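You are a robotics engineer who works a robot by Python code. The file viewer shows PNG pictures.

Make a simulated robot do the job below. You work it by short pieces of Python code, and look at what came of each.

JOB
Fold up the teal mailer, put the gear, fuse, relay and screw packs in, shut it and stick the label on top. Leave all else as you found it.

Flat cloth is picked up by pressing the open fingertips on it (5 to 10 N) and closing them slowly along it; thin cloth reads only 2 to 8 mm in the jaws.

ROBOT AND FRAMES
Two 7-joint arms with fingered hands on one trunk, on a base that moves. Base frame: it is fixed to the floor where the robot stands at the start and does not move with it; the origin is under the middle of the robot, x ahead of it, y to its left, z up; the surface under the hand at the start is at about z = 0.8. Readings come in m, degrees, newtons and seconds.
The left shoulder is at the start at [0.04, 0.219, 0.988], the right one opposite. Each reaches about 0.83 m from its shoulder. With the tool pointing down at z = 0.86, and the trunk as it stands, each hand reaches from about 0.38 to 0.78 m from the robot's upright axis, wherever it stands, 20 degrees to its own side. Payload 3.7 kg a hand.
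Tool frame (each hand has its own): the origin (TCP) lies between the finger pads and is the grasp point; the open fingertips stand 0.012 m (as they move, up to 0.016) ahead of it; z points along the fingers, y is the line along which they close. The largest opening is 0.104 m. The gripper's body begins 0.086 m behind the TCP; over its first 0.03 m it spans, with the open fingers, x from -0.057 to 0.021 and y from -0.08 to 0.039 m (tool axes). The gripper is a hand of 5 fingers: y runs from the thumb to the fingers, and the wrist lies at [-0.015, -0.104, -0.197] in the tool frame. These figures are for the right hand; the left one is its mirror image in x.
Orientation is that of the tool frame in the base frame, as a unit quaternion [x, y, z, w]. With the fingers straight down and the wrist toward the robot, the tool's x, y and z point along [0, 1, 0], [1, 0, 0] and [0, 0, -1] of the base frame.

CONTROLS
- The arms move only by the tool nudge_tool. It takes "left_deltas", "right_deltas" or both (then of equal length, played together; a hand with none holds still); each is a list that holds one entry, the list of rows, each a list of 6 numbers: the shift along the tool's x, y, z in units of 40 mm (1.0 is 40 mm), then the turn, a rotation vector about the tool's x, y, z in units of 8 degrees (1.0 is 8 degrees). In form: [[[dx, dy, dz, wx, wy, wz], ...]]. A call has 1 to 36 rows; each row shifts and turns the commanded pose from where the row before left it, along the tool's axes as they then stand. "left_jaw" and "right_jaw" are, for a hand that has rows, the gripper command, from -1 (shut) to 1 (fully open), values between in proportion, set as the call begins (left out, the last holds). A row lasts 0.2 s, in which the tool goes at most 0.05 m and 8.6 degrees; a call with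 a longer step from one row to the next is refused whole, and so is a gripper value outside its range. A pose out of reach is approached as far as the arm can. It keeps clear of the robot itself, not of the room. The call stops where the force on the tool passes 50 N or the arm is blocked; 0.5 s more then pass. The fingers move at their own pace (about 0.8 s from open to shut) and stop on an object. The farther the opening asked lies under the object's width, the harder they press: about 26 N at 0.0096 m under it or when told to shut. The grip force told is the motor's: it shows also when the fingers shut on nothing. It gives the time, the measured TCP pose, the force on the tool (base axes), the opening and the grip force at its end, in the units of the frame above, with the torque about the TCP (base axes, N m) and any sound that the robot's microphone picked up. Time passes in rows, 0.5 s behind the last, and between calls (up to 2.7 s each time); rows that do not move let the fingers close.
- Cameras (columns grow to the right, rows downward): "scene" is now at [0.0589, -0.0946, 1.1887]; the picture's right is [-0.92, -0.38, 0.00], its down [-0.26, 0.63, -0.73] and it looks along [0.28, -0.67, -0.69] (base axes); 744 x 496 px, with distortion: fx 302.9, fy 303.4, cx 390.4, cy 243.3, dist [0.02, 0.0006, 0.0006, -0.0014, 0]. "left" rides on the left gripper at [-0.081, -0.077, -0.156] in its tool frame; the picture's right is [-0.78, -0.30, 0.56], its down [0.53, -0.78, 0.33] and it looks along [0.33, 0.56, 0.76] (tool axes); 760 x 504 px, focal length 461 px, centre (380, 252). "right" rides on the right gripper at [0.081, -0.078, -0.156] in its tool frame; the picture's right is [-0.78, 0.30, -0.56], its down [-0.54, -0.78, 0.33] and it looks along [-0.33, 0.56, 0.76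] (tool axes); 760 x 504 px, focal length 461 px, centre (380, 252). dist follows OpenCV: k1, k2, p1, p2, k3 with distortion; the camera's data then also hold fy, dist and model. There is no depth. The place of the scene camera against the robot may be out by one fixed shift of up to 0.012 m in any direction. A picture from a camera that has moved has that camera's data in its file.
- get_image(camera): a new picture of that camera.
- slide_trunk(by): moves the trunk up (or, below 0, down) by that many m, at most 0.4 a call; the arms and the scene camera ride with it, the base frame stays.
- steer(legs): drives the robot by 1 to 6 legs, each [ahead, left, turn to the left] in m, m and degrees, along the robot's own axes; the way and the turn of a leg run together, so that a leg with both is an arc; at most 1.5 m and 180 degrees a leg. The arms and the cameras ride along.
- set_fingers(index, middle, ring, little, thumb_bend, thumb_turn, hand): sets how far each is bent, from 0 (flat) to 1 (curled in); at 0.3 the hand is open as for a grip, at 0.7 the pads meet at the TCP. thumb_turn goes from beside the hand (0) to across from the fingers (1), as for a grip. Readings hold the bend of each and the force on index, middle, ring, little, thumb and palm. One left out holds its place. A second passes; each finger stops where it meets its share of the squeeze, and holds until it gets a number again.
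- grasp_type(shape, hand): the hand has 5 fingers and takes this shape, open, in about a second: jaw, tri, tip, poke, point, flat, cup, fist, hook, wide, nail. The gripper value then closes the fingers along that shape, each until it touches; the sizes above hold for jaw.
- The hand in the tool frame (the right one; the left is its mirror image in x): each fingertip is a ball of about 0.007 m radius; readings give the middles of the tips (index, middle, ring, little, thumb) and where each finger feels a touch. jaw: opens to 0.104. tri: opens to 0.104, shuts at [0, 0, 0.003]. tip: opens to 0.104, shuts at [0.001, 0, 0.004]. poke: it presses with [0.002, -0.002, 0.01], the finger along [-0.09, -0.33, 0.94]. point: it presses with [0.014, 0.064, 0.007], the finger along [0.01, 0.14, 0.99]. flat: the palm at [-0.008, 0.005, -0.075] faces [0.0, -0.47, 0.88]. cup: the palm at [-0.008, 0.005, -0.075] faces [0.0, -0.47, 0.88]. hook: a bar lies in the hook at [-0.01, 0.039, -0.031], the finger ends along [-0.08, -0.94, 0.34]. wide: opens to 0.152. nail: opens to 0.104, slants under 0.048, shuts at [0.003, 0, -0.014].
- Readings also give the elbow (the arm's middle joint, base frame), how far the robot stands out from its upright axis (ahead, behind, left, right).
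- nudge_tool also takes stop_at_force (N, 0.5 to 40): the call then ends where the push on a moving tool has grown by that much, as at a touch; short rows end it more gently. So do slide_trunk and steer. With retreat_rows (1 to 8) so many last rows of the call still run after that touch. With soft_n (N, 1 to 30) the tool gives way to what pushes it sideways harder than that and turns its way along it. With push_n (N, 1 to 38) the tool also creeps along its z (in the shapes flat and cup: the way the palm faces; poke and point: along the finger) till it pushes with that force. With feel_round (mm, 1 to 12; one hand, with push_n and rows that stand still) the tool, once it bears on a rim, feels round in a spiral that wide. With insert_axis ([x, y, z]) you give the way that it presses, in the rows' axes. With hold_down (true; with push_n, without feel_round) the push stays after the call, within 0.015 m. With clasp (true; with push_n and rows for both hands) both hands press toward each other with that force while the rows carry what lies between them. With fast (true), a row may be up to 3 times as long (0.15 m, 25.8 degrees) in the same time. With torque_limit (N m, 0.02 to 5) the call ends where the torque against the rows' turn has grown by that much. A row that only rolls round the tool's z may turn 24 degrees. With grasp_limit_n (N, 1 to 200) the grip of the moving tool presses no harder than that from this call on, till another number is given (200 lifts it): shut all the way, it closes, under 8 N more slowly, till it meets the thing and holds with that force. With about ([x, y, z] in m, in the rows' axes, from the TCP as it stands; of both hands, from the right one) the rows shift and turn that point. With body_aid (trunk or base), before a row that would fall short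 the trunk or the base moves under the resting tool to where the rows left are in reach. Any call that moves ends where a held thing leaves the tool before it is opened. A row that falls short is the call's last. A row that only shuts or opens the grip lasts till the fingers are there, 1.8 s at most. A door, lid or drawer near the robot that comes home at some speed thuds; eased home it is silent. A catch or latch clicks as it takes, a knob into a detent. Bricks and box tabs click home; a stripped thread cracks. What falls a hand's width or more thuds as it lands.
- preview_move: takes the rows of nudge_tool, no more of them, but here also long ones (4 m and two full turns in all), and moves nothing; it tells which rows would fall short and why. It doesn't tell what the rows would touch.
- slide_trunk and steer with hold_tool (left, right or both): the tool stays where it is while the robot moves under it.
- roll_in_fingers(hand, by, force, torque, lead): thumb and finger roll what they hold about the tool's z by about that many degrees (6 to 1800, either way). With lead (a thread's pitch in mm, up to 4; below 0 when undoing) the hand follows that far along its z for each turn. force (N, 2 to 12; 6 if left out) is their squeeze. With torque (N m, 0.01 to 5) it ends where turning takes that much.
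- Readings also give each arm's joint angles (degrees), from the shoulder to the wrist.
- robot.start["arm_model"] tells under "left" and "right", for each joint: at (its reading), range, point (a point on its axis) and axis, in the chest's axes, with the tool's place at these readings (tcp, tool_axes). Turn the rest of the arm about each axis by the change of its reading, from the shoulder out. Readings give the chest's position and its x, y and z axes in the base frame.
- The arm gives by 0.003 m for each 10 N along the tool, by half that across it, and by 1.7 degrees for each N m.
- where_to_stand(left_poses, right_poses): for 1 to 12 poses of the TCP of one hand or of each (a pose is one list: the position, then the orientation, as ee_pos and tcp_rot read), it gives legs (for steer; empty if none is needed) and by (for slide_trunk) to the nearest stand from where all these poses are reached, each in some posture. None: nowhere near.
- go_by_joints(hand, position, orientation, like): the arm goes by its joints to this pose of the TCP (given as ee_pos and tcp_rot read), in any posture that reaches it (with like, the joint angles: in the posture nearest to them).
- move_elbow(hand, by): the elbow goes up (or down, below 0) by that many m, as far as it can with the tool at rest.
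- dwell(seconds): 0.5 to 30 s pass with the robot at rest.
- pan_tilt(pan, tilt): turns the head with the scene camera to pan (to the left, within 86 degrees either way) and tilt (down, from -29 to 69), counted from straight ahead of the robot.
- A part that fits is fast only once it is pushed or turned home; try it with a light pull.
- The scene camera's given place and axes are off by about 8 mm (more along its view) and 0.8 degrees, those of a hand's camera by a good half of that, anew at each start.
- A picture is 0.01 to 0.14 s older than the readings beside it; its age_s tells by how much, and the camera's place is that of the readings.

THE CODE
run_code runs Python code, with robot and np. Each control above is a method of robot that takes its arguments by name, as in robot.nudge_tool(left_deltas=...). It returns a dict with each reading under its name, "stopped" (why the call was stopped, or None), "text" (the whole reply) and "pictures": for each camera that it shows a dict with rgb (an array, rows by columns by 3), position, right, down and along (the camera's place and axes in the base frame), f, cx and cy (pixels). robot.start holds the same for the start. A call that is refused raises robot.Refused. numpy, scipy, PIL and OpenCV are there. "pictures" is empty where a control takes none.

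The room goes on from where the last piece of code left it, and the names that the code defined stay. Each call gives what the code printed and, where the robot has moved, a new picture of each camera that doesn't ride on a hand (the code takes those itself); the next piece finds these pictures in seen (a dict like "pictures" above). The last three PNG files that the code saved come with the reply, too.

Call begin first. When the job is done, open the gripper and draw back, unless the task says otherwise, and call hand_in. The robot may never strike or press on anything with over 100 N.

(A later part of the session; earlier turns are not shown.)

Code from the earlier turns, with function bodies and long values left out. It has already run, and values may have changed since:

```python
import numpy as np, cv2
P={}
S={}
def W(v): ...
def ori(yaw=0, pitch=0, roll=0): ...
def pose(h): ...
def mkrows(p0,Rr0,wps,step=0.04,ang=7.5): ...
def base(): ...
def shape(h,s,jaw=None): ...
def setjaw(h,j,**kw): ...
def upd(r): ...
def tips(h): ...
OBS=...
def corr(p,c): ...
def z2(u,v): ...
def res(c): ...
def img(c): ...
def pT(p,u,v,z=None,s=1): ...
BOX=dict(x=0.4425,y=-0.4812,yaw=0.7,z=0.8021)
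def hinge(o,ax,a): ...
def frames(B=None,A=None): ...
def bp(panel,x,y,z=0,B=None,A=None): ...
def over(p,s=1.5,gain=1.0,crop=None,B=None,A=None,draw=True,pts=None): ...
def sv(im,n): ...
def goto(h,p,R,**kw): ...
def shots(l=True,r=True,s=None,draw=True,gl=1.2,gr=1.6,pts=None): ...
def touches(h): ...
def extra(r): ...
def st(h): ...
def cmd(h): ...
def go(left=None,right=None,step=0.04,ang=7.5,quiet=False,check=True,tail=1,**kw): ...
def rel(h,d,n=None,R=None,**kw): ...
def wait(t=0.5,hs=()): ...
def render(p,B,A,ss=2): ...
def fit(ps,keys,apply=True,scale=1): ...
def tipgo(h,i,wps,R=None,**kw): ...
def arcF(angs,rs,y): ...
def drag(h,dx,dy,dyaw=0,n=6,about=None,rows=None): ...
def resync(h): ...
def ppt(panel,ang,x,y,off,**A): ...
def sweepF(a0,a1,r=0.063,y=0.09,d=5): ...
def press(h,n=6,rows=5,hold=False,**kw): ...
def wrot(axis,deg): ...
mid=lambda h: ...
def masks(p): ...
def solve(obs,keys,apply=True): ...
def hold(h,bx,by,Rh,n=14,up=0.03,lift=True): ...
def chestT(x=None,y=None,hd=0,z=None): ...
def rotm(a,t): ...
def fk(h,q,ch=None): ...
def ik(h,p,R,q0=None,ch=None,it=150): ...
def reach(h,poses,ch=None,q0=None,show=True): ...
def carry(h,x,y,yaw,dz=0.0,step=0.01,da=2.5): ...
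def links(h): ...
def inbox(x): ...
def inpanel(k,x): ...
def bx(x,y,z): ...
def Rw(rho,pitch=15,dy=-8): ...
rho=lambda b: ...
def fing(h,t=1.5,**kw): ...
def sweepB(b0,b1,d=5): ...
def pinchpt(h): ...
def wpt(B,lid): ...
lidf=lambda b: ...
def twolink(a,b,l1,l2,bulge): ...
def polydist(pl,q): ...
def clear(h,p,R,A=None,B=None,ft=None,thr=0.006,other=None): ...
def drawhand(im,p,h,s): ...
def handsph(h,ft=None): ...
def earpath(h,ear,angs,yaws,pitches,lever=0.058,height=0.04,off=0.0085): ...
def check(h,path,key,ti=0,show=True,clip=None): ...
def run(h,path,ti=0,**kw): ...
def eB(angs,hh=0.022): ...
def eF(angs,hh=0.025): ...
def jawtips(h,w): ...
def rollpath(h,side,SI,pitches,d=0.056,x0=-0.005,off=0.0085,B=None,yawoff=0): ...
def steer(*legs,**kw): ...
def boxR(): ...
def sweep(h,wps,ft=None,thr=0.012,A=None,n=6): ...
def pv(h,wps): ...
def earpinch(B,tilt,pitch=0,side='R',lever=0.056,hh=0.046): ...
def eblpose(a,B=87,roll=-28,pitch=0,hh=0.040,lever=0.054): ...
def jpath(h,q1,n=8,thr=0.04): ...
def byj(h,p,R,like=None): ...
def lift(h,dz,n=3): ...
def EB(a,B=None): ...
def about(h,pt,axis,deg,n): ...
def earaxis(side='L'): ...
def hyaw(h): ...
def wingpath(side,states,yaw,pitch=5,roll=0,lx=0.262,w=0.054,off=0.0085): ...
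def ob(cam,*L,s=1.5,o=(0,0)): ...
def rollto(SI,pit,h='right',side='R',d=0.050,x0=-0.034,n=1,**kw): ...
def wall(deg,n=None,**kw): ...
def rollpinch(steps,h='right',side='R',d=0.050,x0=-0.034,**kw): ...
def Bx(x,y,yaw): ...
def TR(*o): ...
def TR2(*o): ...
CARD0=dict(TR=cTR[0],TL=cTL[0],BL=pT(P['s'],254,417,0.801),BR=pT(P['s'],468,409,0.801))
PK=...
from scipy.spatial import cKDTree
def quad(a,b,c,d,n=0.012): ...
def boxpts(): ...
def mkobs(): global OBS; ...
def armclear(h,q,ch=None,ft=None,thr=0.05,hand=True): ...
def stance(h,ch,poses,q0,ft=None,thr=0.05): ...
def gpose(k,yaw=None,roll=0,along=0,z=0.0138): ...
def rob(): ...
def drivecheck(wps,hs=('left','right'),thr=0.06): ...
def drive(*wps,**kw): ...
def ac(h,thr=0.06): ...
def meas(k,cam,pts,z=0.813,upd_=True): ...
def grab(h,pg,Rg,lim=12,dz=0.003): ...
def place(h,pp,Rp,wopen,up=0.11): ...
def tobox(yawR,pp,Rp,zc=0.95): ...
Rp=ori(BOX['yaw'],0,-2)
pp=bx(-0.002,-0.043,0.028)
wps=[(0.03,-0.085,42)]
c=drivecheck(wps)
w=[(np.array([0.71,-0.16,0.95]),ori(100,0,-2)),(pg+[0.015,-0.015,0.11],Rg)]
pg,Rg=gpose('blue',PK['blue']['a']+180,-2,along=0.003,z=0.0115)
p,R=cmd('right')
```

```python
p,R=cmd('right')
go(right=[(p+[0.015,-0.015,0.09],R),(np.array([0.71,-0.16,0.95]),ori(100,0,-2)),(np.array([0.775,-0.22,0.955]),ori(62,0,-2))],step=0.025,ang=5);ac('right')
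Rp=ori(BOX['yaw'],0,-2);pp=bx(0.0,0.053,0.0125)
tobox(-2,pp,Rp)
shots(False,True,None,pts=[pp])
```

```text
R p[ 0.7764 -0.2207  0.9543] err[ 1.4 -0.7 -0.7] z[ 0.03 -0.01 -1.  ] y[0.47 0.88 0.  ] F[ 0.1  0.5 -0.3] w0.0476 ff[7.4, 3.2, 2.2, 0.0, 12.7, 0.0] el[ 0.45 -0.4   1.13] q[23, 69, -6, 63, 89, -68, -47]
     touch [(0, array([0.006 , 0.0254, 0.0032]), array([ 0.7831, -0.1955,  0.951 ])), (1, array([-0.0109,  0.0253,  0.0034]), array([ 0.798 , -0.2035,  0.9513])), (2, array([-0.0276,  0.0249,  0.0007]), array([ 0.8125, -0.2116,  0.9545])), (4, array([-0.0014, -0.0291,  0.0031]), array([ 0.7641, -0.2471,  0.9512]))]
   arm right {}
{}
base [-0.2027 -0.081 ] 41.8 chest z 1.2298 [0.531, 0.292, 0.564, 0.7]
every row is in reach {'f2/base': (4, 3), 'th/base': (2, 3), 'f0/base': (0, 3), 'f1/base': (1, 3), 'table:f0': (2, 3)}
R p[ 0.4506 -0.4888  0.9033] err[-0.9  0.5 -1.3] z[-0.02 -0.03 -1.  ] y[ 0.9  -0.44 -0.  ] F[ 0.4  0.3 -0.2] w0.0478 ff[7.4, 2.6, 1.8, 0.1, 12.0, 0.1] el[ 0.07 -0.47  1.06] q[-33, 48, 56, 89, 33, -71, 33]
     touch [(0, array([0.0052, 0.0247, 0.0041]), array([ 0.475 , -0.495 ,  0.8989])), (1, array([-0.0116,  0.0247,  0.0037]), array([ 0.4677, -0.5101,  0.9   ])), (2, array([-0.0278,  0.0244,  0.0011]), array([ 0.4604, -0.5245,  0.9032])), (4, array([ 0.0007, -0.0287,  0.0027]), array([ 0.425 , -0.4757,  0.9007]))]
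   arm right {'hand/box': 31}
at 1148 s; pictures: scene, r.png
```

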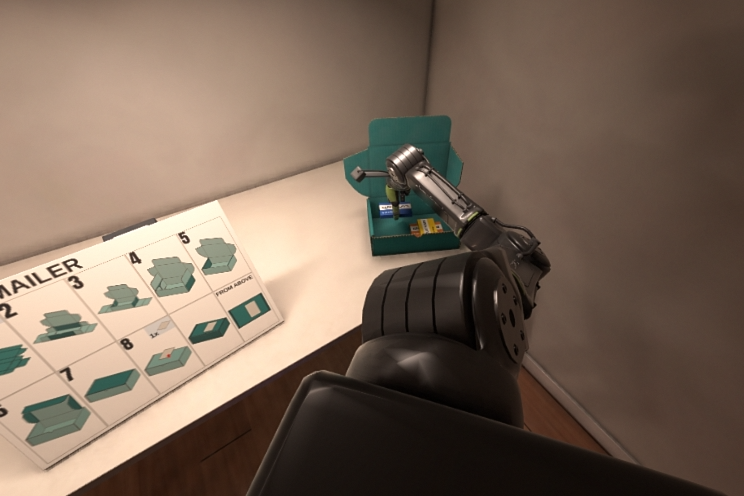

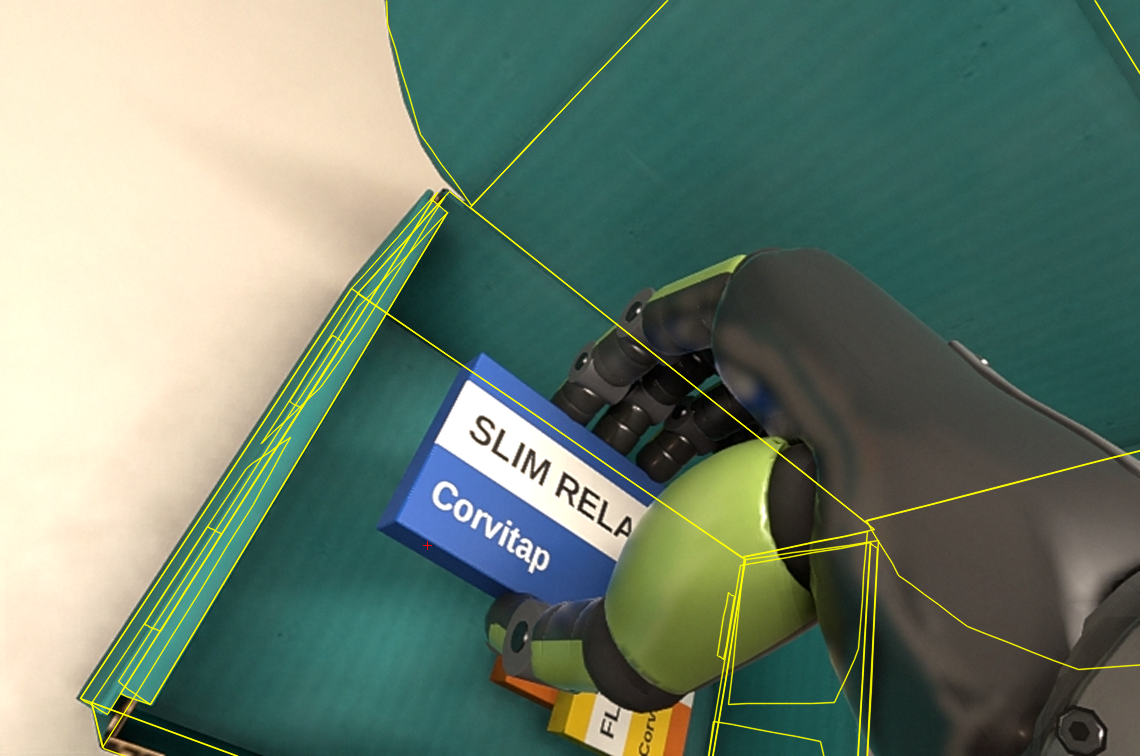

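```python
place('right',pp,Rp,0.066,up=0.12)
shots(False,True,None,draw=False)
def mkobs():
    global OBS
    C=CARD0;rR=np.array([0.531,-0.087,0.803]);rL=np.array([0.475,0.33,0.803])
    def on(t): return C['BR']+(C['BL']-C['BR'])*t,C['TR']+(C['TL']-C['TR'])*t,rR+(rL-rR)*t
    card=[quad(C['BL'],C['BR'],C['TR'],C['TL']),quad(C['BL'],C['BR'],rR,rL)]
    for t in (0.2,0.8):
        b,tp,r=on(t);card.append(quad(b,r,tp,tp))
    d=[np.array(x) for x in([0.697,0.067],[0.8005,0.0815],[0.785,0.2],[0.682,0.186])]
    z=lambda p,h:np.r_[p,h]
    disp=np.vstack([quad(*[z(p,0.875) for p in d],n=0.006)]+[quad(z(a,0.8),z(b,0.8),z(b,0.875),z(a,0.875),n=0.006) for a,b in zip(d,d[1:]+d[:1])])
    OBS={'card':cKDTree(np.vstack(card)),'disp':cKDTree(disp),'box':cKDTree(boxpts())}
mkobs()
pg,Rg=gpose('red',11.5,2,along=-0.003,z=0.0118)
for ch in (chestT(-0.06,0.32,-10,1.232),chestT(-0.04,0.40,-15,1.232),chestT(0.0,0.40,-15,1.232)):
    print(ch[0]);stance('left',ch,[(pg+[0,0,0.34],Rg),(pg+[0,0,0.1],Rg),(pg,Rg)],S['left_joint angles'],jawtips('left',0.07),thr=0.08)
```

```text
>> ["stopped in row 5 (right hand): the force on the tool changed by as much as was asked; the commanded pose now lies on the row's line, as far along as the tool got"]
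R p[ 0.4523 -0.4882  0.8154] z[-0.02 -0.03 -1.  ] y[ 0.9  -0.44 -0.  ] F[ 0.7 -0.6 -0.5] w0.0478 ff[7.0, 2.7, 2.5, 0.0, 12.5, 0.0] el[ 0.06 -0.45  1.03] q[-29, 44, 46, 80, 28, -58, 35]
     touch [(0, array([0.0059, 0.0252, 0.0039]), array([ 0.4775, -0.494 ,  0.8112])), (1, array([-0.0103,  0.025 ,  0.0039]), array([ 0.4702, -0.5085,  0.8119])), (2, array([-0.027 ,  0.0241,  0.0003]), array([ 0.4622, -0.523 ,  0.8161])), (4, array([ 0.0001, -0.029 ,  0.0028]), array([ 0.4262, -0.4755,  0.8126]))]
R p[ 0.4523 -0.4879  0.815 ] z[-0.02 -0.03 -1.  ] y[ 0.9  -0.44 -0.  ] F[ 0.5  0.3 -0.6] w0.0666 ff[0.0, 0.1, 0.0, 0.1, 0.0, 0.0] el[ 0.06 -0.45  1.03] q[-28, 44, 45, 80, 28, -58, 35]
R p[ 0.451  -0.4894  0.9354] z[-0.02 -0.03 -1.  ] y[ 0.9  -0.44 -0.  ] F[0.  0.7 0.5] w0.0666 ff[0.0, 0.0, 0.1, 0.0, 0.0, 0.0] el[ 0.07 -0.48  1.07] q[-35, 50, 60, 91, 35, -75, 33]
[-0.06   0.32   1.232]
  err0.000 [ 86  13 -51  52  31 -93  43] sh [0.02 0.53 1.23] el [0.33 0.53 1.23] wr [0.55 0.37 1.35] {}
  err0.000 [ 64  14 -56  52  23 -71  53] sh [0.02 0.53 1.23] el [0.31 0.54 1.1 ] wr [0.55 0.37 1.11] {'fore/card': 70}
  err0.000 [ 60   7 -58  33  20 -55  55] sh [0.02 0.53 1.23] el [0.3  0.51 1.08] wr [0.55 0.37 1.01] {'fore/card': 61}
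[-0.04   0.4    1.232]
  err0.000 [ 86  12 -52  57  29 -99  51] sh [0.05 0.6  1.23] el [0.37 0.57 1.22] wr [0.55 0.37 1.35] {}
  err0.000 [ 63  13 -58  56  21 -78  62] sh [0.05 0.6  1.23] el [0.34 0.58 1.1 ] wr [0.55 0.37 1.11] {'fore/card': 79}
  err0.000 [ 58   8 -60  40  17 -62  65] sh [0.05 0.6  1.23] el [0.33 0.56 1.07] wr [0.55 0.37 1.01] {'fore/card': 75}
[0.    0.4   1.232]
  err0.000 [  83   16  -52   71   31 -107   57] sh [0.09 0.6  1.23] el [0.41 0.59 1.21] wr [0.55 0.37 1.35] {}
  err0.000 [ 60  18 -60  70  21 -85  68] sh [0.09 0.6  1.23] el [0.38 0.61 1.09] wr [0.55 0.37 1.11] {}
  err0.000 [ 53  14 -63  58  16 -71  71] sh [0.09 0.6  1.23] el [0.36 0.59 1.05] wr [0.55 0.37 1.01] {}
at 1155 s; pictures: scene, r.png
```

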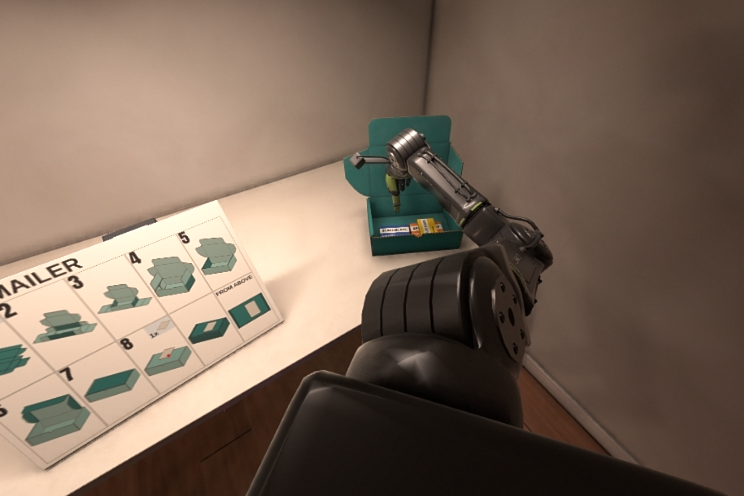

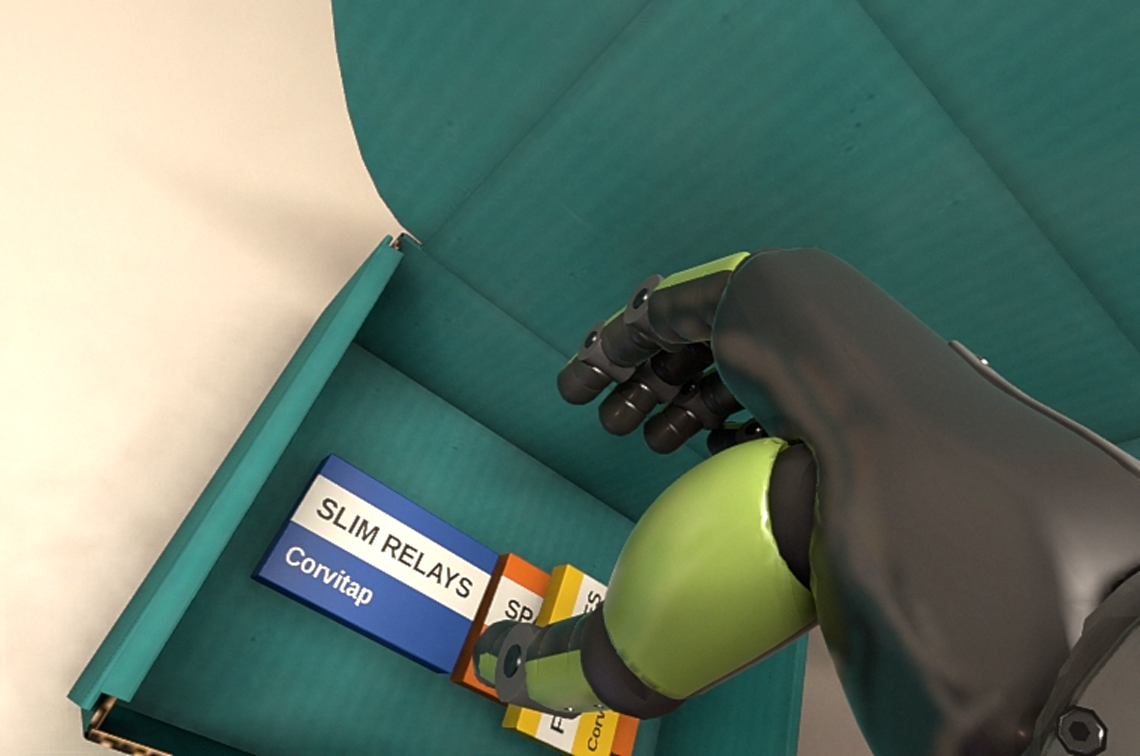

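```python
w=[(np.array([0.40,-0.42,1.0]),ori(-10,8)),(np.array([0.39,-0.27,1.19]),ori(15,22)),(np.array([0.34,-0.02,1.26]),ori(40,28))]
print(pv('right',w),sweep('right',w,thr=0.02))
go(right=w);links('right');ac('right')
wps=[(-0.2,0.1,0),(-0.2,0.38,-12),(-0.03,0.38,-12)];c=drivecheck(wps);print(c)
assert not c or min(c.values())>35
upd(robot.pan_tilt(pan=10,tilt=45))
drive(*wps[:2]);st('left');st('right')
```

```text
every row is in reach {}
R p[ 0.3412 -0.0193  1.26  ] err[1.2 0.7 0. ] z[ 0.36  0.3  -0.88] y[0.68 0.56 0.47] F[-0.4 -0.1 -0.7] w0.0666 ff[0.1, 0.0, 0.1, 0.0, 0.1, 0.0] el[ 0.21 -0.42  1.27] q[-37, 97, 71, 132, 66, -70, 55]
    right elbow [ 0.213 -0.42   1.276] wrist [ 0.207 -0.148  1.386]
   arm right {}
{}
base [-0.2003  0.3833] -12.400000000000002 chest z 1.2317 [0.517, 0.291, 0.565, 0.599]
L p[0.3304 0.5992 1.2689] z[ 0.47  0.02 -0.88] y[0.88 0.04 0.47] F[-0.2  0.5  0.2] w0.0494 ff[0.0, 0.0, 0.0, 0.0, 0.1, 0.0] el[0.11 0.82 1.19] q[72, 59, -28, 128, 45, -105, 50]
R p[ 0.1685 -0.0181  1.2597] z[ 0.46 -0.12 -0.88] y[ 0.86 -0.22  0.47] F[ 0.2 -0.7 -0.3] w0.0666 ff[0.0, 0.0, 0.0, 0.0, 0.0, 0.1] el[-0.23 -0.15  1.27] q[-37, 97, 71, 132, 66, -70, 55]
at 1166 s; pictures: scene
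```

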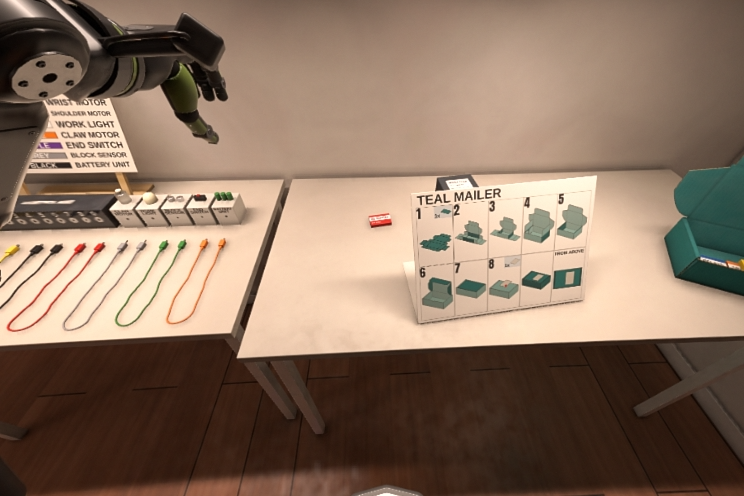

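```python
P['s']=img('scene');print('legs',pT(P['s'],320,433,0.0),pT(P['s'],292,418,0.0),pT(P['s'],640,415,0.0))
x,y,hd=rob();Q=wrot('z',hd)
byj('right',np.array([x,y,0])+Q@[0.48,-0.25,1.24],ori(hd,28),like=[52,40,-10,136,35,-105,35]);links('right')
wps=[(-0.04,0.36,-12)];c=drivecheck(wps);print(c)
assert not c or min(c.values())>35
drive(*wps)
w=[(np.array([0.58,0.50,1.15]),ori(10,10)),(pg+[0,0.04,0.14],Rg)];print(pv('left',w+[(pg,Rg)]))
go(left=w[:1],left_jaw=2*0.068/0.104-1);ac('left',0.1);go(left=w[1:]);ac('left',0.1);links('left')
shots(True,False,None,draw=False,gl=1.1,pts=[pg])
```

```text
legs [0.2632 0.6451 0.    ] [0.3215 0.7698 0.    ] [ 0.2996 -0.7066  0.    ]
R p[0.2152 0.0369 1.2395] err[ 0.4  0.9 -0.5] z[ 0.45 -0.1  -0.88] y[ 0.86 -0.19  0.47] F[-0.6 -0.1  0. ] w0.0666 ff[0.0, 0.0, 0.0, 0.0, 0.0, 0.0] el[-0.17 -0.14  1.31] q[-41, 112, 71, 128, 63, -69, 67]
    right elbow [-0.174 -0.136  1.306] wrist [0.031 0.065 1.368]
{}
base [-0.0379  0.3599] -11.599999999999998 chest z 1.207 [0.531, 0.311, 0.566, 0.576]
every row is in reach
L p[0.5797 0.4989 1.1511] err[-0.3 -1.1  1.1] z[ 0.17  0.02 -0.99] y[0.97 0.17 0.17] F[-0.9 -0.5  0.3] w0.0692 ff[0.0, 0.0, 0.0, 0.0, 0.0, 0.1] el[0.33 0.71 1.17] q[75, 40, -47, 102, 37, -105, 56]
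   arm left {}
L p[0.6477 0.4245 0.952 ] err[-4.2 -3.  -0.3] z[-0.    0.04 -1.  ] y[0.98 0.2  0.01] F[-0.2  0.2 -1.1] w0.0692 ff[0.0, 0.1, 0.0, 0.0, 0.0, 0.1] el[0.34 0.62 1.1 ] q[64, 23, -57, 70, 27, -83, 58]
   arm left {}
    left elbow [0.34  0.62  1.102] wrist [0.544 0.414 1.15 ]
at 1177 s; pictures: scene, l.png
```

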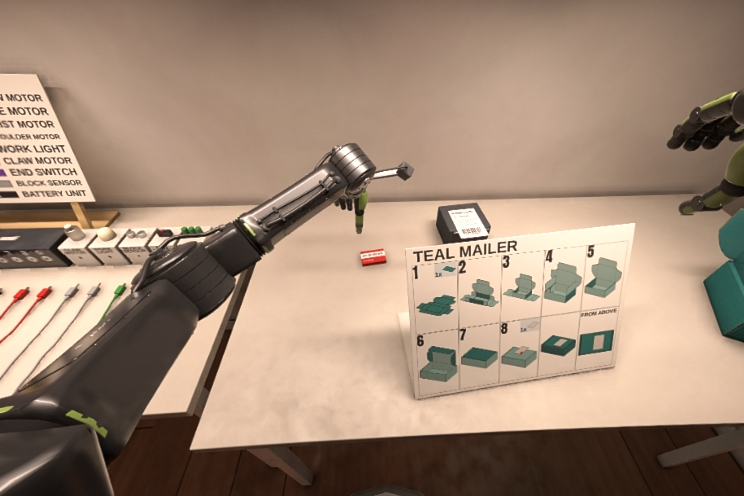

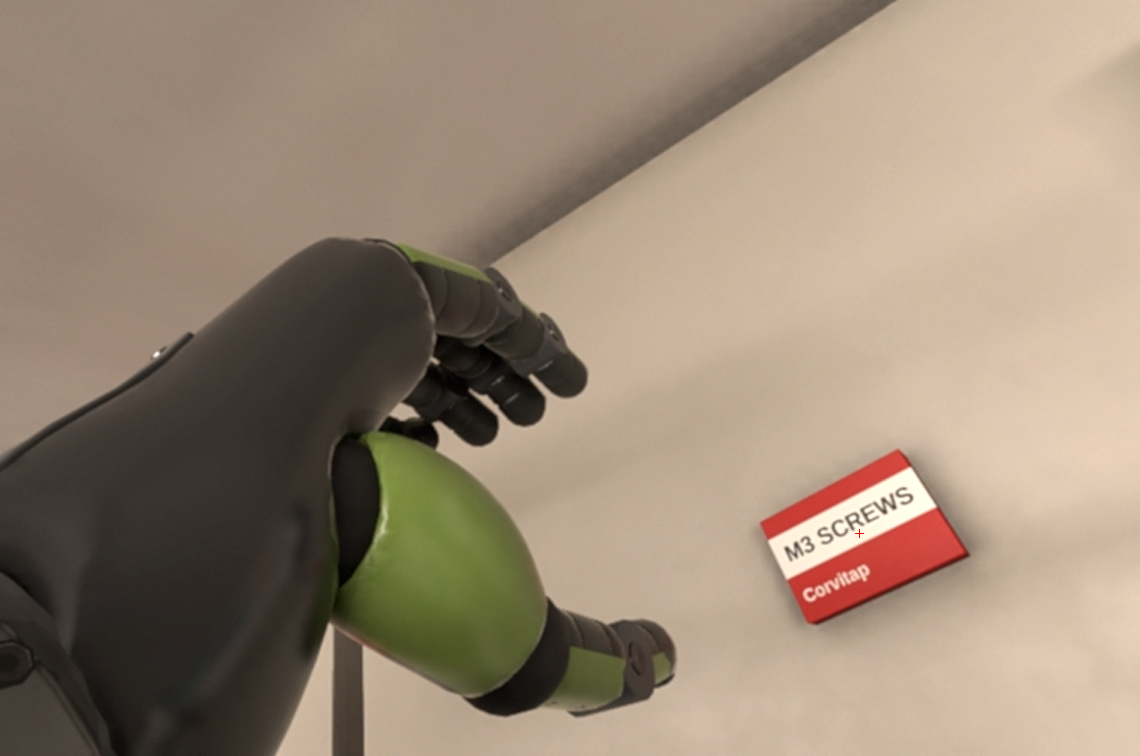

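```python
meas('red','l',[(760,522),(897,449),(966,552),(810,622)],z=0.812)
pg,Rg=gpose('red',PK['red']['a'],1,along=-0.003,z=0.0112)
go(left=[(pg+[0,0,0.035],Rg,4)]);ac('left',0.1)
shots(True,False,None,draw=False,gl=1.1,pts=[pg])
e=cmd('left')[0]-pose('left')[0];e[2]=0
go(left=[(pg+e*0.7,Rg,8)],stop_at_force=2.5)
setjaw('left',-1,grasp_limit_n=13);wait(0.6,['left'])
resync('left');p,R=cmd('left');go(left=[(p+[0,0,0.022],R,4)],quiet=True);P['a']=img('left')
wait(3,['left']);P['b']=img('left')
sv(np.hstack([over(P[k],s=1.5,draw=False,crop=(250,550,190,480)) for k in 'ab']),'a.png')
```

```text
red [0.6517 0.39   0.812 ] [0.0646 0.0455 0.0646 0.0452] [-1.1 -0.2 -1.4 -0.3]
L p[0.6526 0.3847 0.846 ] err[ 0.3 -2.3 -0.7] z[-0.    0.02 -1.  ] y[ 0.98  0.19 -0.  ] F[-0.3 -0.2  0.5] w0.0692 ff[0.0, 0.0, 0.1, 0.1, 0.0, 0.0] el[0.32 0.57 1.07] q[57, 14, -59, 54, 19, -68, 62]
   arm left {'fore/card': 72, 'wrist/card': 81}
   >> ["stopped in row 9 (left hand): the force on the tool changed by as much as was asked; the commanded pose now lies on the row's line, as far along as the tool got"]
L p[0.6523 0.3871 0.8121] z[ 0.    0.02 -1.  ] y[0.98 0.18 0.01] F[-0.1  0.2  1.6] w0.0691 ff[0.1, 1.3, 0.0, 0.0, 0.1, 0.0] el[0.32 0.56 1.06] q[56, 11, -59, 47, 18, -62, 62]
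     touch [(1, array([0.0066, 0.0408, 0.0127]), array([0.6912, 0.4013, 0.7997]))]
L p[0.6523 0.3871 0.8122] z[ 0.    0.01 -1.  ] y[0.98 0.18 0.  ] F[ 0.9 -0.4  0.9] w0.0412 ff[6.2, 3.1, 1.3, 0.1, 10.1, 0.0] el[0.31 0.56 1.06] q[56, 11, -59, 47, 18, -62, 62]
     touch [(0, array([-0.0072,  0.0219,  0.0057]), array([0.6752, 0.3841, 0.8065])), (1, array([0.0111, 0.0201, 0.0037]), array([0.67  , 0.4017, 0.8087])), (2, array([0.0267, 0.0195, 0.001 ]), array([0.6666, 0.4169, 0.8116])), (4, array([ 0.0003, -0.0253,  0.0031]), array([0.6274, 0.3828, 0.809 ]))]
L p[0.653  0.3878 0.8335] err[ 0.6  0.9 -0.7] z[-0.    0.02 -1.  ] y[ 0.98  0.19 -0.  ] F[-0.   0.9 -0.6] w0.0387 ff[6.2, 4.5, 1.3, 0.0, 12.0, 0.0] el[0.32 0.57 1.07] q[56, 13, -58, 52, 18, -66, 61]
     touch [(0, array([-0.0051,  0.0214,  0.0037]), array([0.675 , 0.3869, 0.8297])), (1, array([0.0113, 0.0198, 0.0041]), array([0.6703, 0.4027, 0.8296])), (2, array([0.0266, 0.0203, 0.0016]), array([0.6679, 0.4178, 0.8323])), (4, array([ 0.0009, -0.0258,  0.0025]), array([0.6275, 0.3838, 0.831 ]))]
at 1188 s; pictures: scene, l.png, a.png
```

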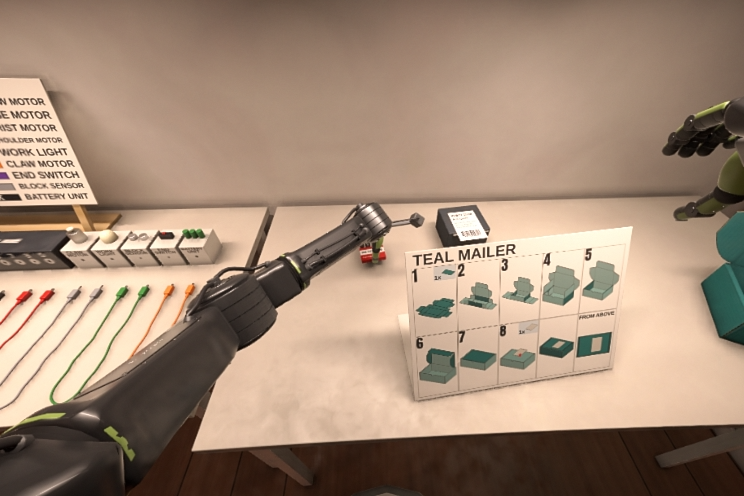

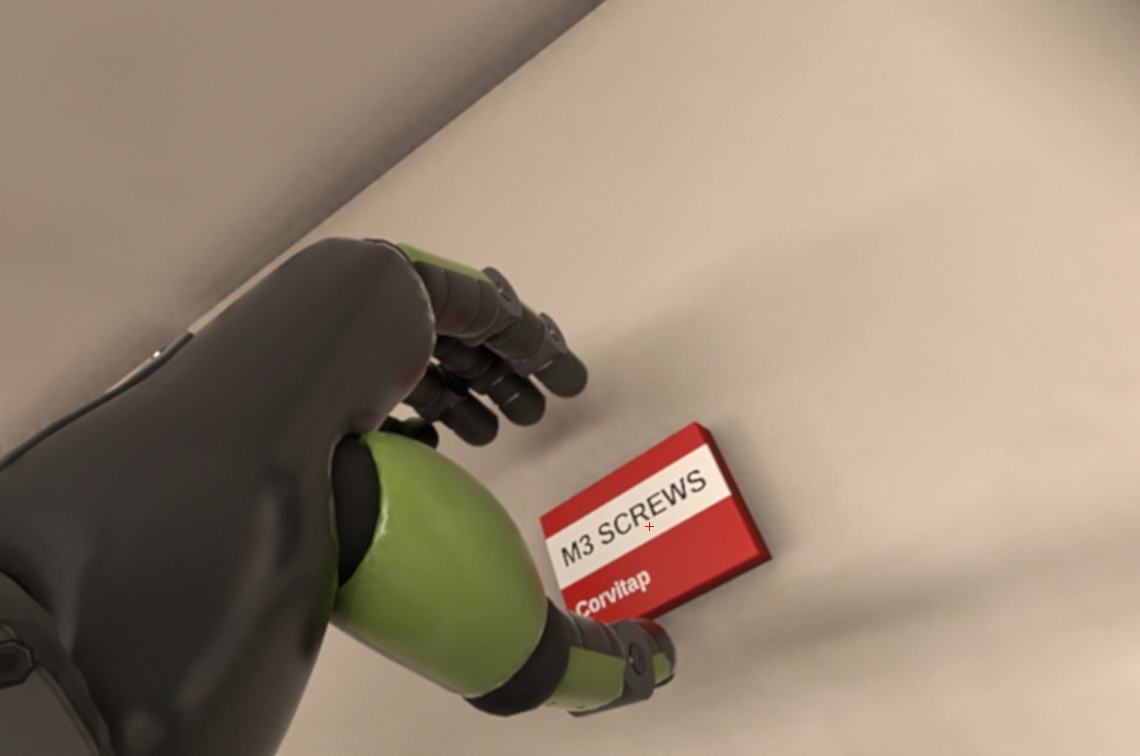

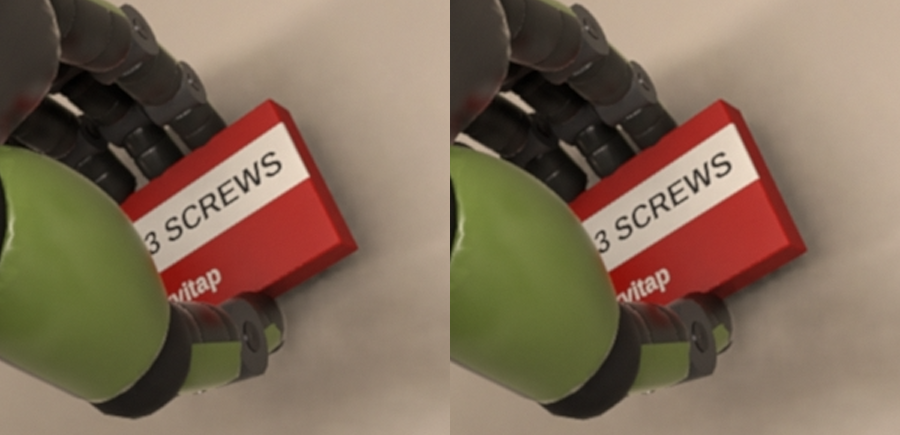

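```python
p,R=cmd('left')
w=[(p+[0,0.04,0.12],R),(np.array([0.62,0.47,1.13]),ori(0,8))];print(pv('left',w))
go(left=w,step=0.03);ac('left',0.1)
x,y,hd=rob();wps=[(-0.22,0.30,-12)];c=drivecheck(wps);print(c)
assert not c or min(c.values())>30
drive(*wps)
x,y,hd=rob();Q=wrot('z',hd)
pr=np.array([x,y,0])+Q@[0.52,-0.2,1.17];Rr=ori(hd,22)
q,e,_=ik('right',pr,Rr,[45,30,-20,120,40,-95,20]);print(np.round(q),e,pr)
byj('right',pr,Rr,like=q);links('right');base()
```

```text
every row is in reach
L p[0.6228 0.472  1.1309] err[2.8 2.  0.9] z[ 0.14  0.   -0.99] y[0.99 0.   0.14] F[0.2 0.1 0. ] w0.0383 ff[6.4, 4.1, 1.2, 0.1, 12.1, 0.0] el[0.34 0.69 1.16] q[72, 36, -46, 91, 37, -93, 45]
     touch [(0, array([-0.0053,  0.0211,  0.0038]), array([0.6442, 0.4667, 1.13  ])), (1, array([0.0117, 0.0193, 0.0039]), array([0.6424, 0.4837, 1.1297])), (2, array([0.0268, 0.0193, 0.0011]), array([0.642 , 0.4988, 1.1325])), (4, array([-0.0012, -0.0262,  0.0028]), array([0.5972, 0.4708, 1.1246]))]
   arm left {}
{}
base [-0.2159  0.3053] -12.099999999999998 chest z 1.2306 [0.675, 0.292, 0.472, 0.581]
[  53.   29.  -22.  125.   25. -105.   34.] 3.593619452206559e-05 [0.2506 0.0008 1.17  ]
R p[0.2518 0.0005 1.1687] err[ 1.1 -0.3 -1.3] z[ 0.36 -0.08 -0.93] y[ 0.91 -0.2   0.37] F[-0.8  0.6 -1. ] w0.0666 ff[0.0, 0.0, 0.0, 0.0, 0.0, 0.0] el[-0.07 -0.19  1.18] q[74, 51, -52, 125, 41, -90, 59]
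    right elbow [-0.066 -0.193  1.184] wrist [0.08  0.025 1.316]
base [-0.2158  0.3053] -12.099999999999998 chest z 1.2316 [0.677, 0.289, 0.474, 0.528]
at 1197 s; pictures: scene
```

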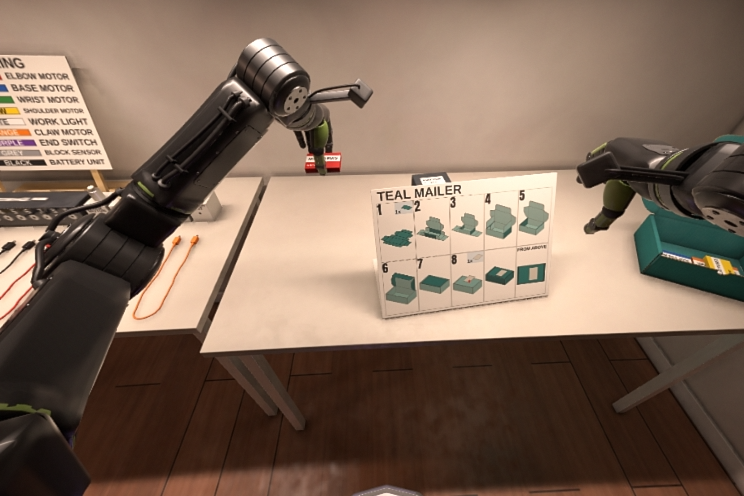

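```python
r=upd(robot.move_elbow(hand='right',by=-0.1));extra(r);links('right')
wps=[(-0.17,-0.30,-15)];c=drivecheck(wps);print(c)
assert not c or min(c.values())>30
upd(robot.pan_tilt(pan=-5,tilt=48))
drive(*wps);st('left');st('right')
Rp=ori(BOX['yaw'],0,1);pp=bx(-0.001,0.045,0.0245)
w=[(np.array([0.44,-0.30,1.02]),ori(-15,5)),(bx(-0.03,0.07,0.15),Rp),(pp+[0,0,0.085],Rp)]
print(pv('left',w+[(pp,Rp)]),sweep('left',w+[(pp,Rp)],thr=0.02))
stance('left',chestT(),w+[(pp,Rp)],S['left_joint angles'],thr=0.07)
```

```text
right elbow [-0.023 -0.121  1.084] wrist [0.082 0.025 1.317]
{'l:hand/card': 53}
base [-0.172  -0.3019] -14.900000000000002 chest z 1.2296 [0.677, 0.29, 0.474, 0.45]
L p[ 0.4925 -0.225   1.131 ] z[ 0.13 -0.   -0.99] y[ 0.99 -0.05  0.13] F[ 0.3 -0.2 -0.5] w0.0384 ff[6.1, 4.4, 1.6, 0.1, 12.4, 0.0] el[0.22 0.01 1.16] q[72, 36, -46, 92, 37, -93, 45]
     touch [(0, array([-0.0061,  0.0206,  0.0042]), array([ 0.5132, -0.2322,  1.1296])), (1, array([0.0112, 0.0201, 0.0041]), array([ 0.5136, -0.2149,  1.1297])), (2, array([0.0265, 0.0204, 0.0008]), array([ 0.5142, -0.1996,  1.133 ])), (4, array([-0.0002, -0.0265,  0.0026]), array([ 0.4666, -0.2239,  1.1249]))]
R p[ 0.2813 -0.622   1.1693] z[ 0.36 -0.09 -0.93] y[ 0.9  -0.24  0.37] F[ 0.4 -0.4 -0.7] w0.0666 ff[0.1, 0.1, 0.0, 0.0, 0.1, 0.1] el[-0.01 -0.73  1.08] q[54, 31, -23, 125, 27, -105, 37]
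every row is in reach {'f2/base': (17, 3), 'th/base': (14, 3), 'f0/base': (13, 3), 'f1/base': (12, 3), 'table:f1': (14, 3)}
  err0.000 [ 60  32 -52  98  34 -85  47] sh [-0.07 -0.1   1.23] el [ 0.21 -0.01  1.1 ] wr [ 0.33 -0.25  1.21] {}
  err0.000 [ 64   8 -61  70  31 -75  41] sh [-0.07 -0.1   1.23] el [ 0.21 -0.15  1.1 ] wr [ 0.34 -0.4   1.15] {'hand/box': 66}
  err0.000 [ 64  -1 -62  53  29 -65  39] sh [-0.07 -0.1   1.23] el [ 0.2  -0.19  1.1 ] wr [ 0.36 -0.44  1.11] {'hand/box': 33}
  err0.000 [ 59  -5 -65  39  27 -52  38] sh [-0.07 -0.1   1.23] el [ 0.18 -0.21  1.08] wr [ 0.36 -0.44  1.02] {'hand/box': 26}
at 1204 s; pictures: scene
```

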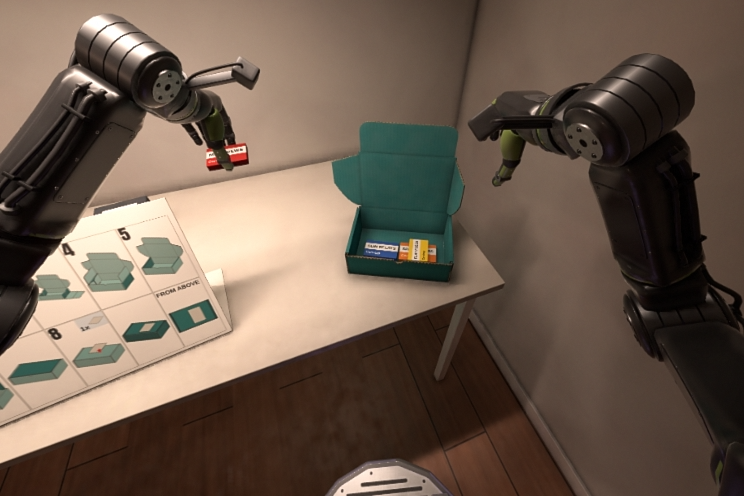

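```python
go(left=w,step=0.025,ang=5)
shots(True,False,None,pts=[pp])
```

```text
L p[ 0.4459 -0.4962  0.912 ] err[-1.1 -0.2  0.4] z[ 0.01  0.02 -1.  ] y[ 0.9  -0.43  0.  ] F[ 0.9 -0.2 -1.3] w0.0386 ff[5.9, 4.4, 2.1, 0.0, 12.5, 0.0] el[ 0.2  -0.19  1.09] q[63, 0, -61, 54, 28, -66, 39]
     touch [(0, array([-0.0057,  0.0201,  0.0033]), array([ 0.4616, -0.51  ,  0.9086])), (1, array([0.0108, 0.0208, 0.0039]), array([ 0.4694, -0.4954,  0.9083])), (2, array([0.027 , 0.0205, 0.001 ]), array([ 0.4761, -0.4807,  0.9115])), (4, array([ 0.0009, -0.0261,  0.0024]), array([ 0.4228, -0.4841,  0.9096]))]
at 1208 s; pictures: scene, l.png
```

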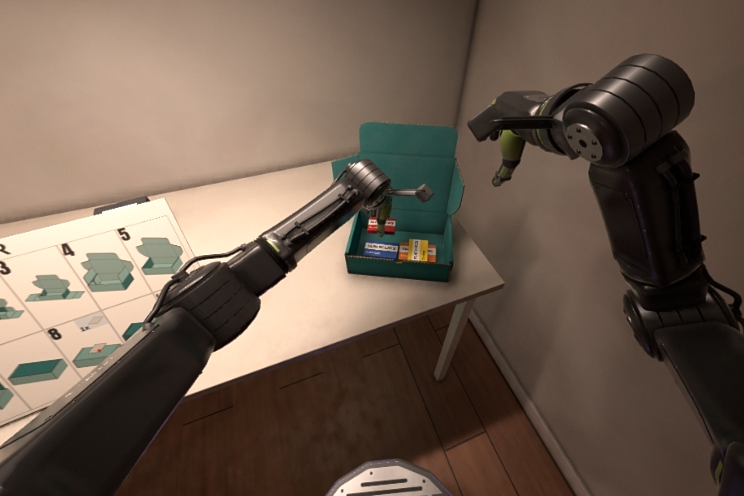

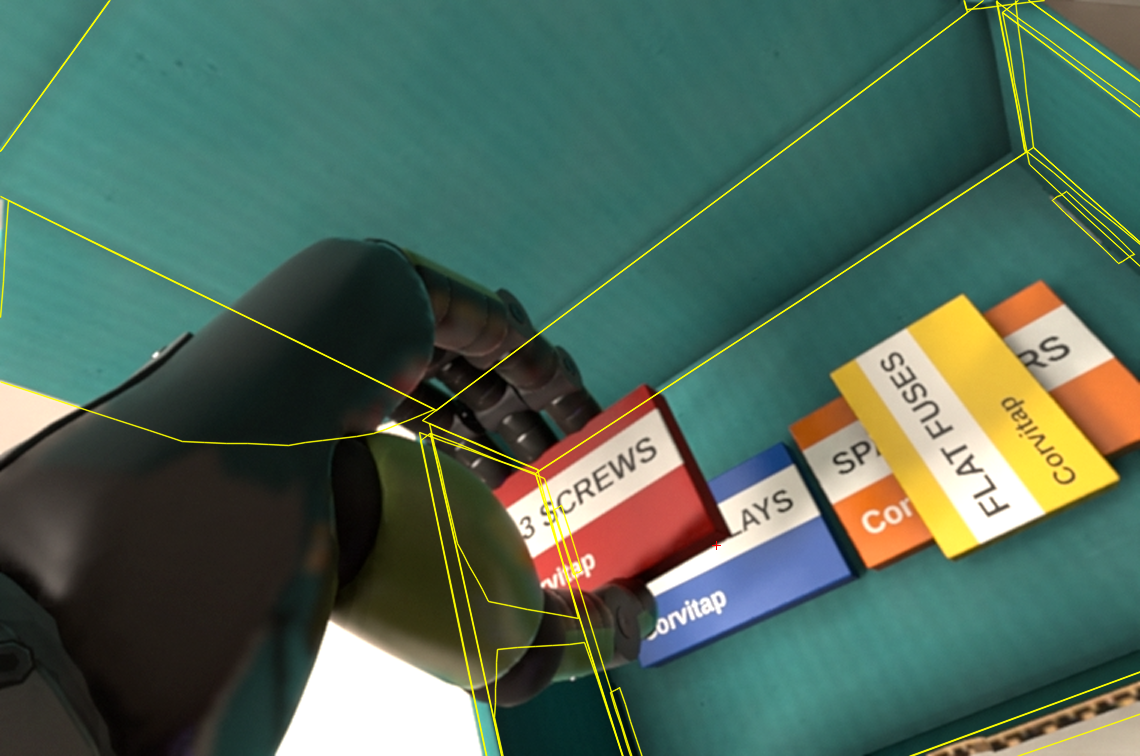

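```python
pp=bx(0.0,0.048,0.0255)
place('left',pp,Rp,0.06,up=0.12)
shots(True,False,(300,500,100,300),draw=False)
```

```text
>> ["stopped in row 5 (left hand): the force on the tool changed by as much as was asked; the commanded pose now lies on the row's line, as far along as the tool got"]
L p[ 0.4481 -0.4947  0.8283] z[ 0.01  0.01 -1.  ] y[ 0.9  -0.44  0.  ] F[ 0.3 -0.2  0.4] w0.0388 ff[6.2, 4.7, 1.4, 0.1, 12.0, 0.0] el[ 0.19 -0.2   1.1 ] q[64, -2, -79, 41, 38, -49, 45]
     touch [(0, array([-0.0055,  0.0199,  0.0041]), array([ 0.4636, -0.5083,  0.8241])), (1, array([0.0108, 0.0204, 0.0025]), array([ 0.4712, -0.4939,  0.826 ])), (2, array([ 0.0269,  0.0196, -0.0003]), array([ 0.4776, -0.4791,  0.8291])), (4, array([-0.0004, -0.0267,  0.0028]), array([ 0.424 , -0.4832,  0.8254]))]
L p[ 0.448  -0.4943  0.828 ] z[ 0.01  0.01 -1.  ] y[ 0.9  -0.44  0.  ] F[-0.1  0.5  0.2] w0.0608 ff[0.0, 0.0, 0.0, 0.0, 0.0, 0.0] el[ 0.19 -0.2   1.1 ] q[64, -2, -79, 41, 38, -49, 45]
L p[ 0.4478 -0.4935  0.9489] z[ 0.01  0.01 -1.  ] y[ 0.9  -0.44  0.  ] F[-0.2 -1.5  0.2] w0.0608 ff[0.0, 0.1, 0.1, 0.1, 0.1, 0.0] el[ 0.22 -0.17  1.14] q[74, 4, -75, 57, 43, -65, 45]
at 1215 s; pictures: scene, l.png, s.png
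```

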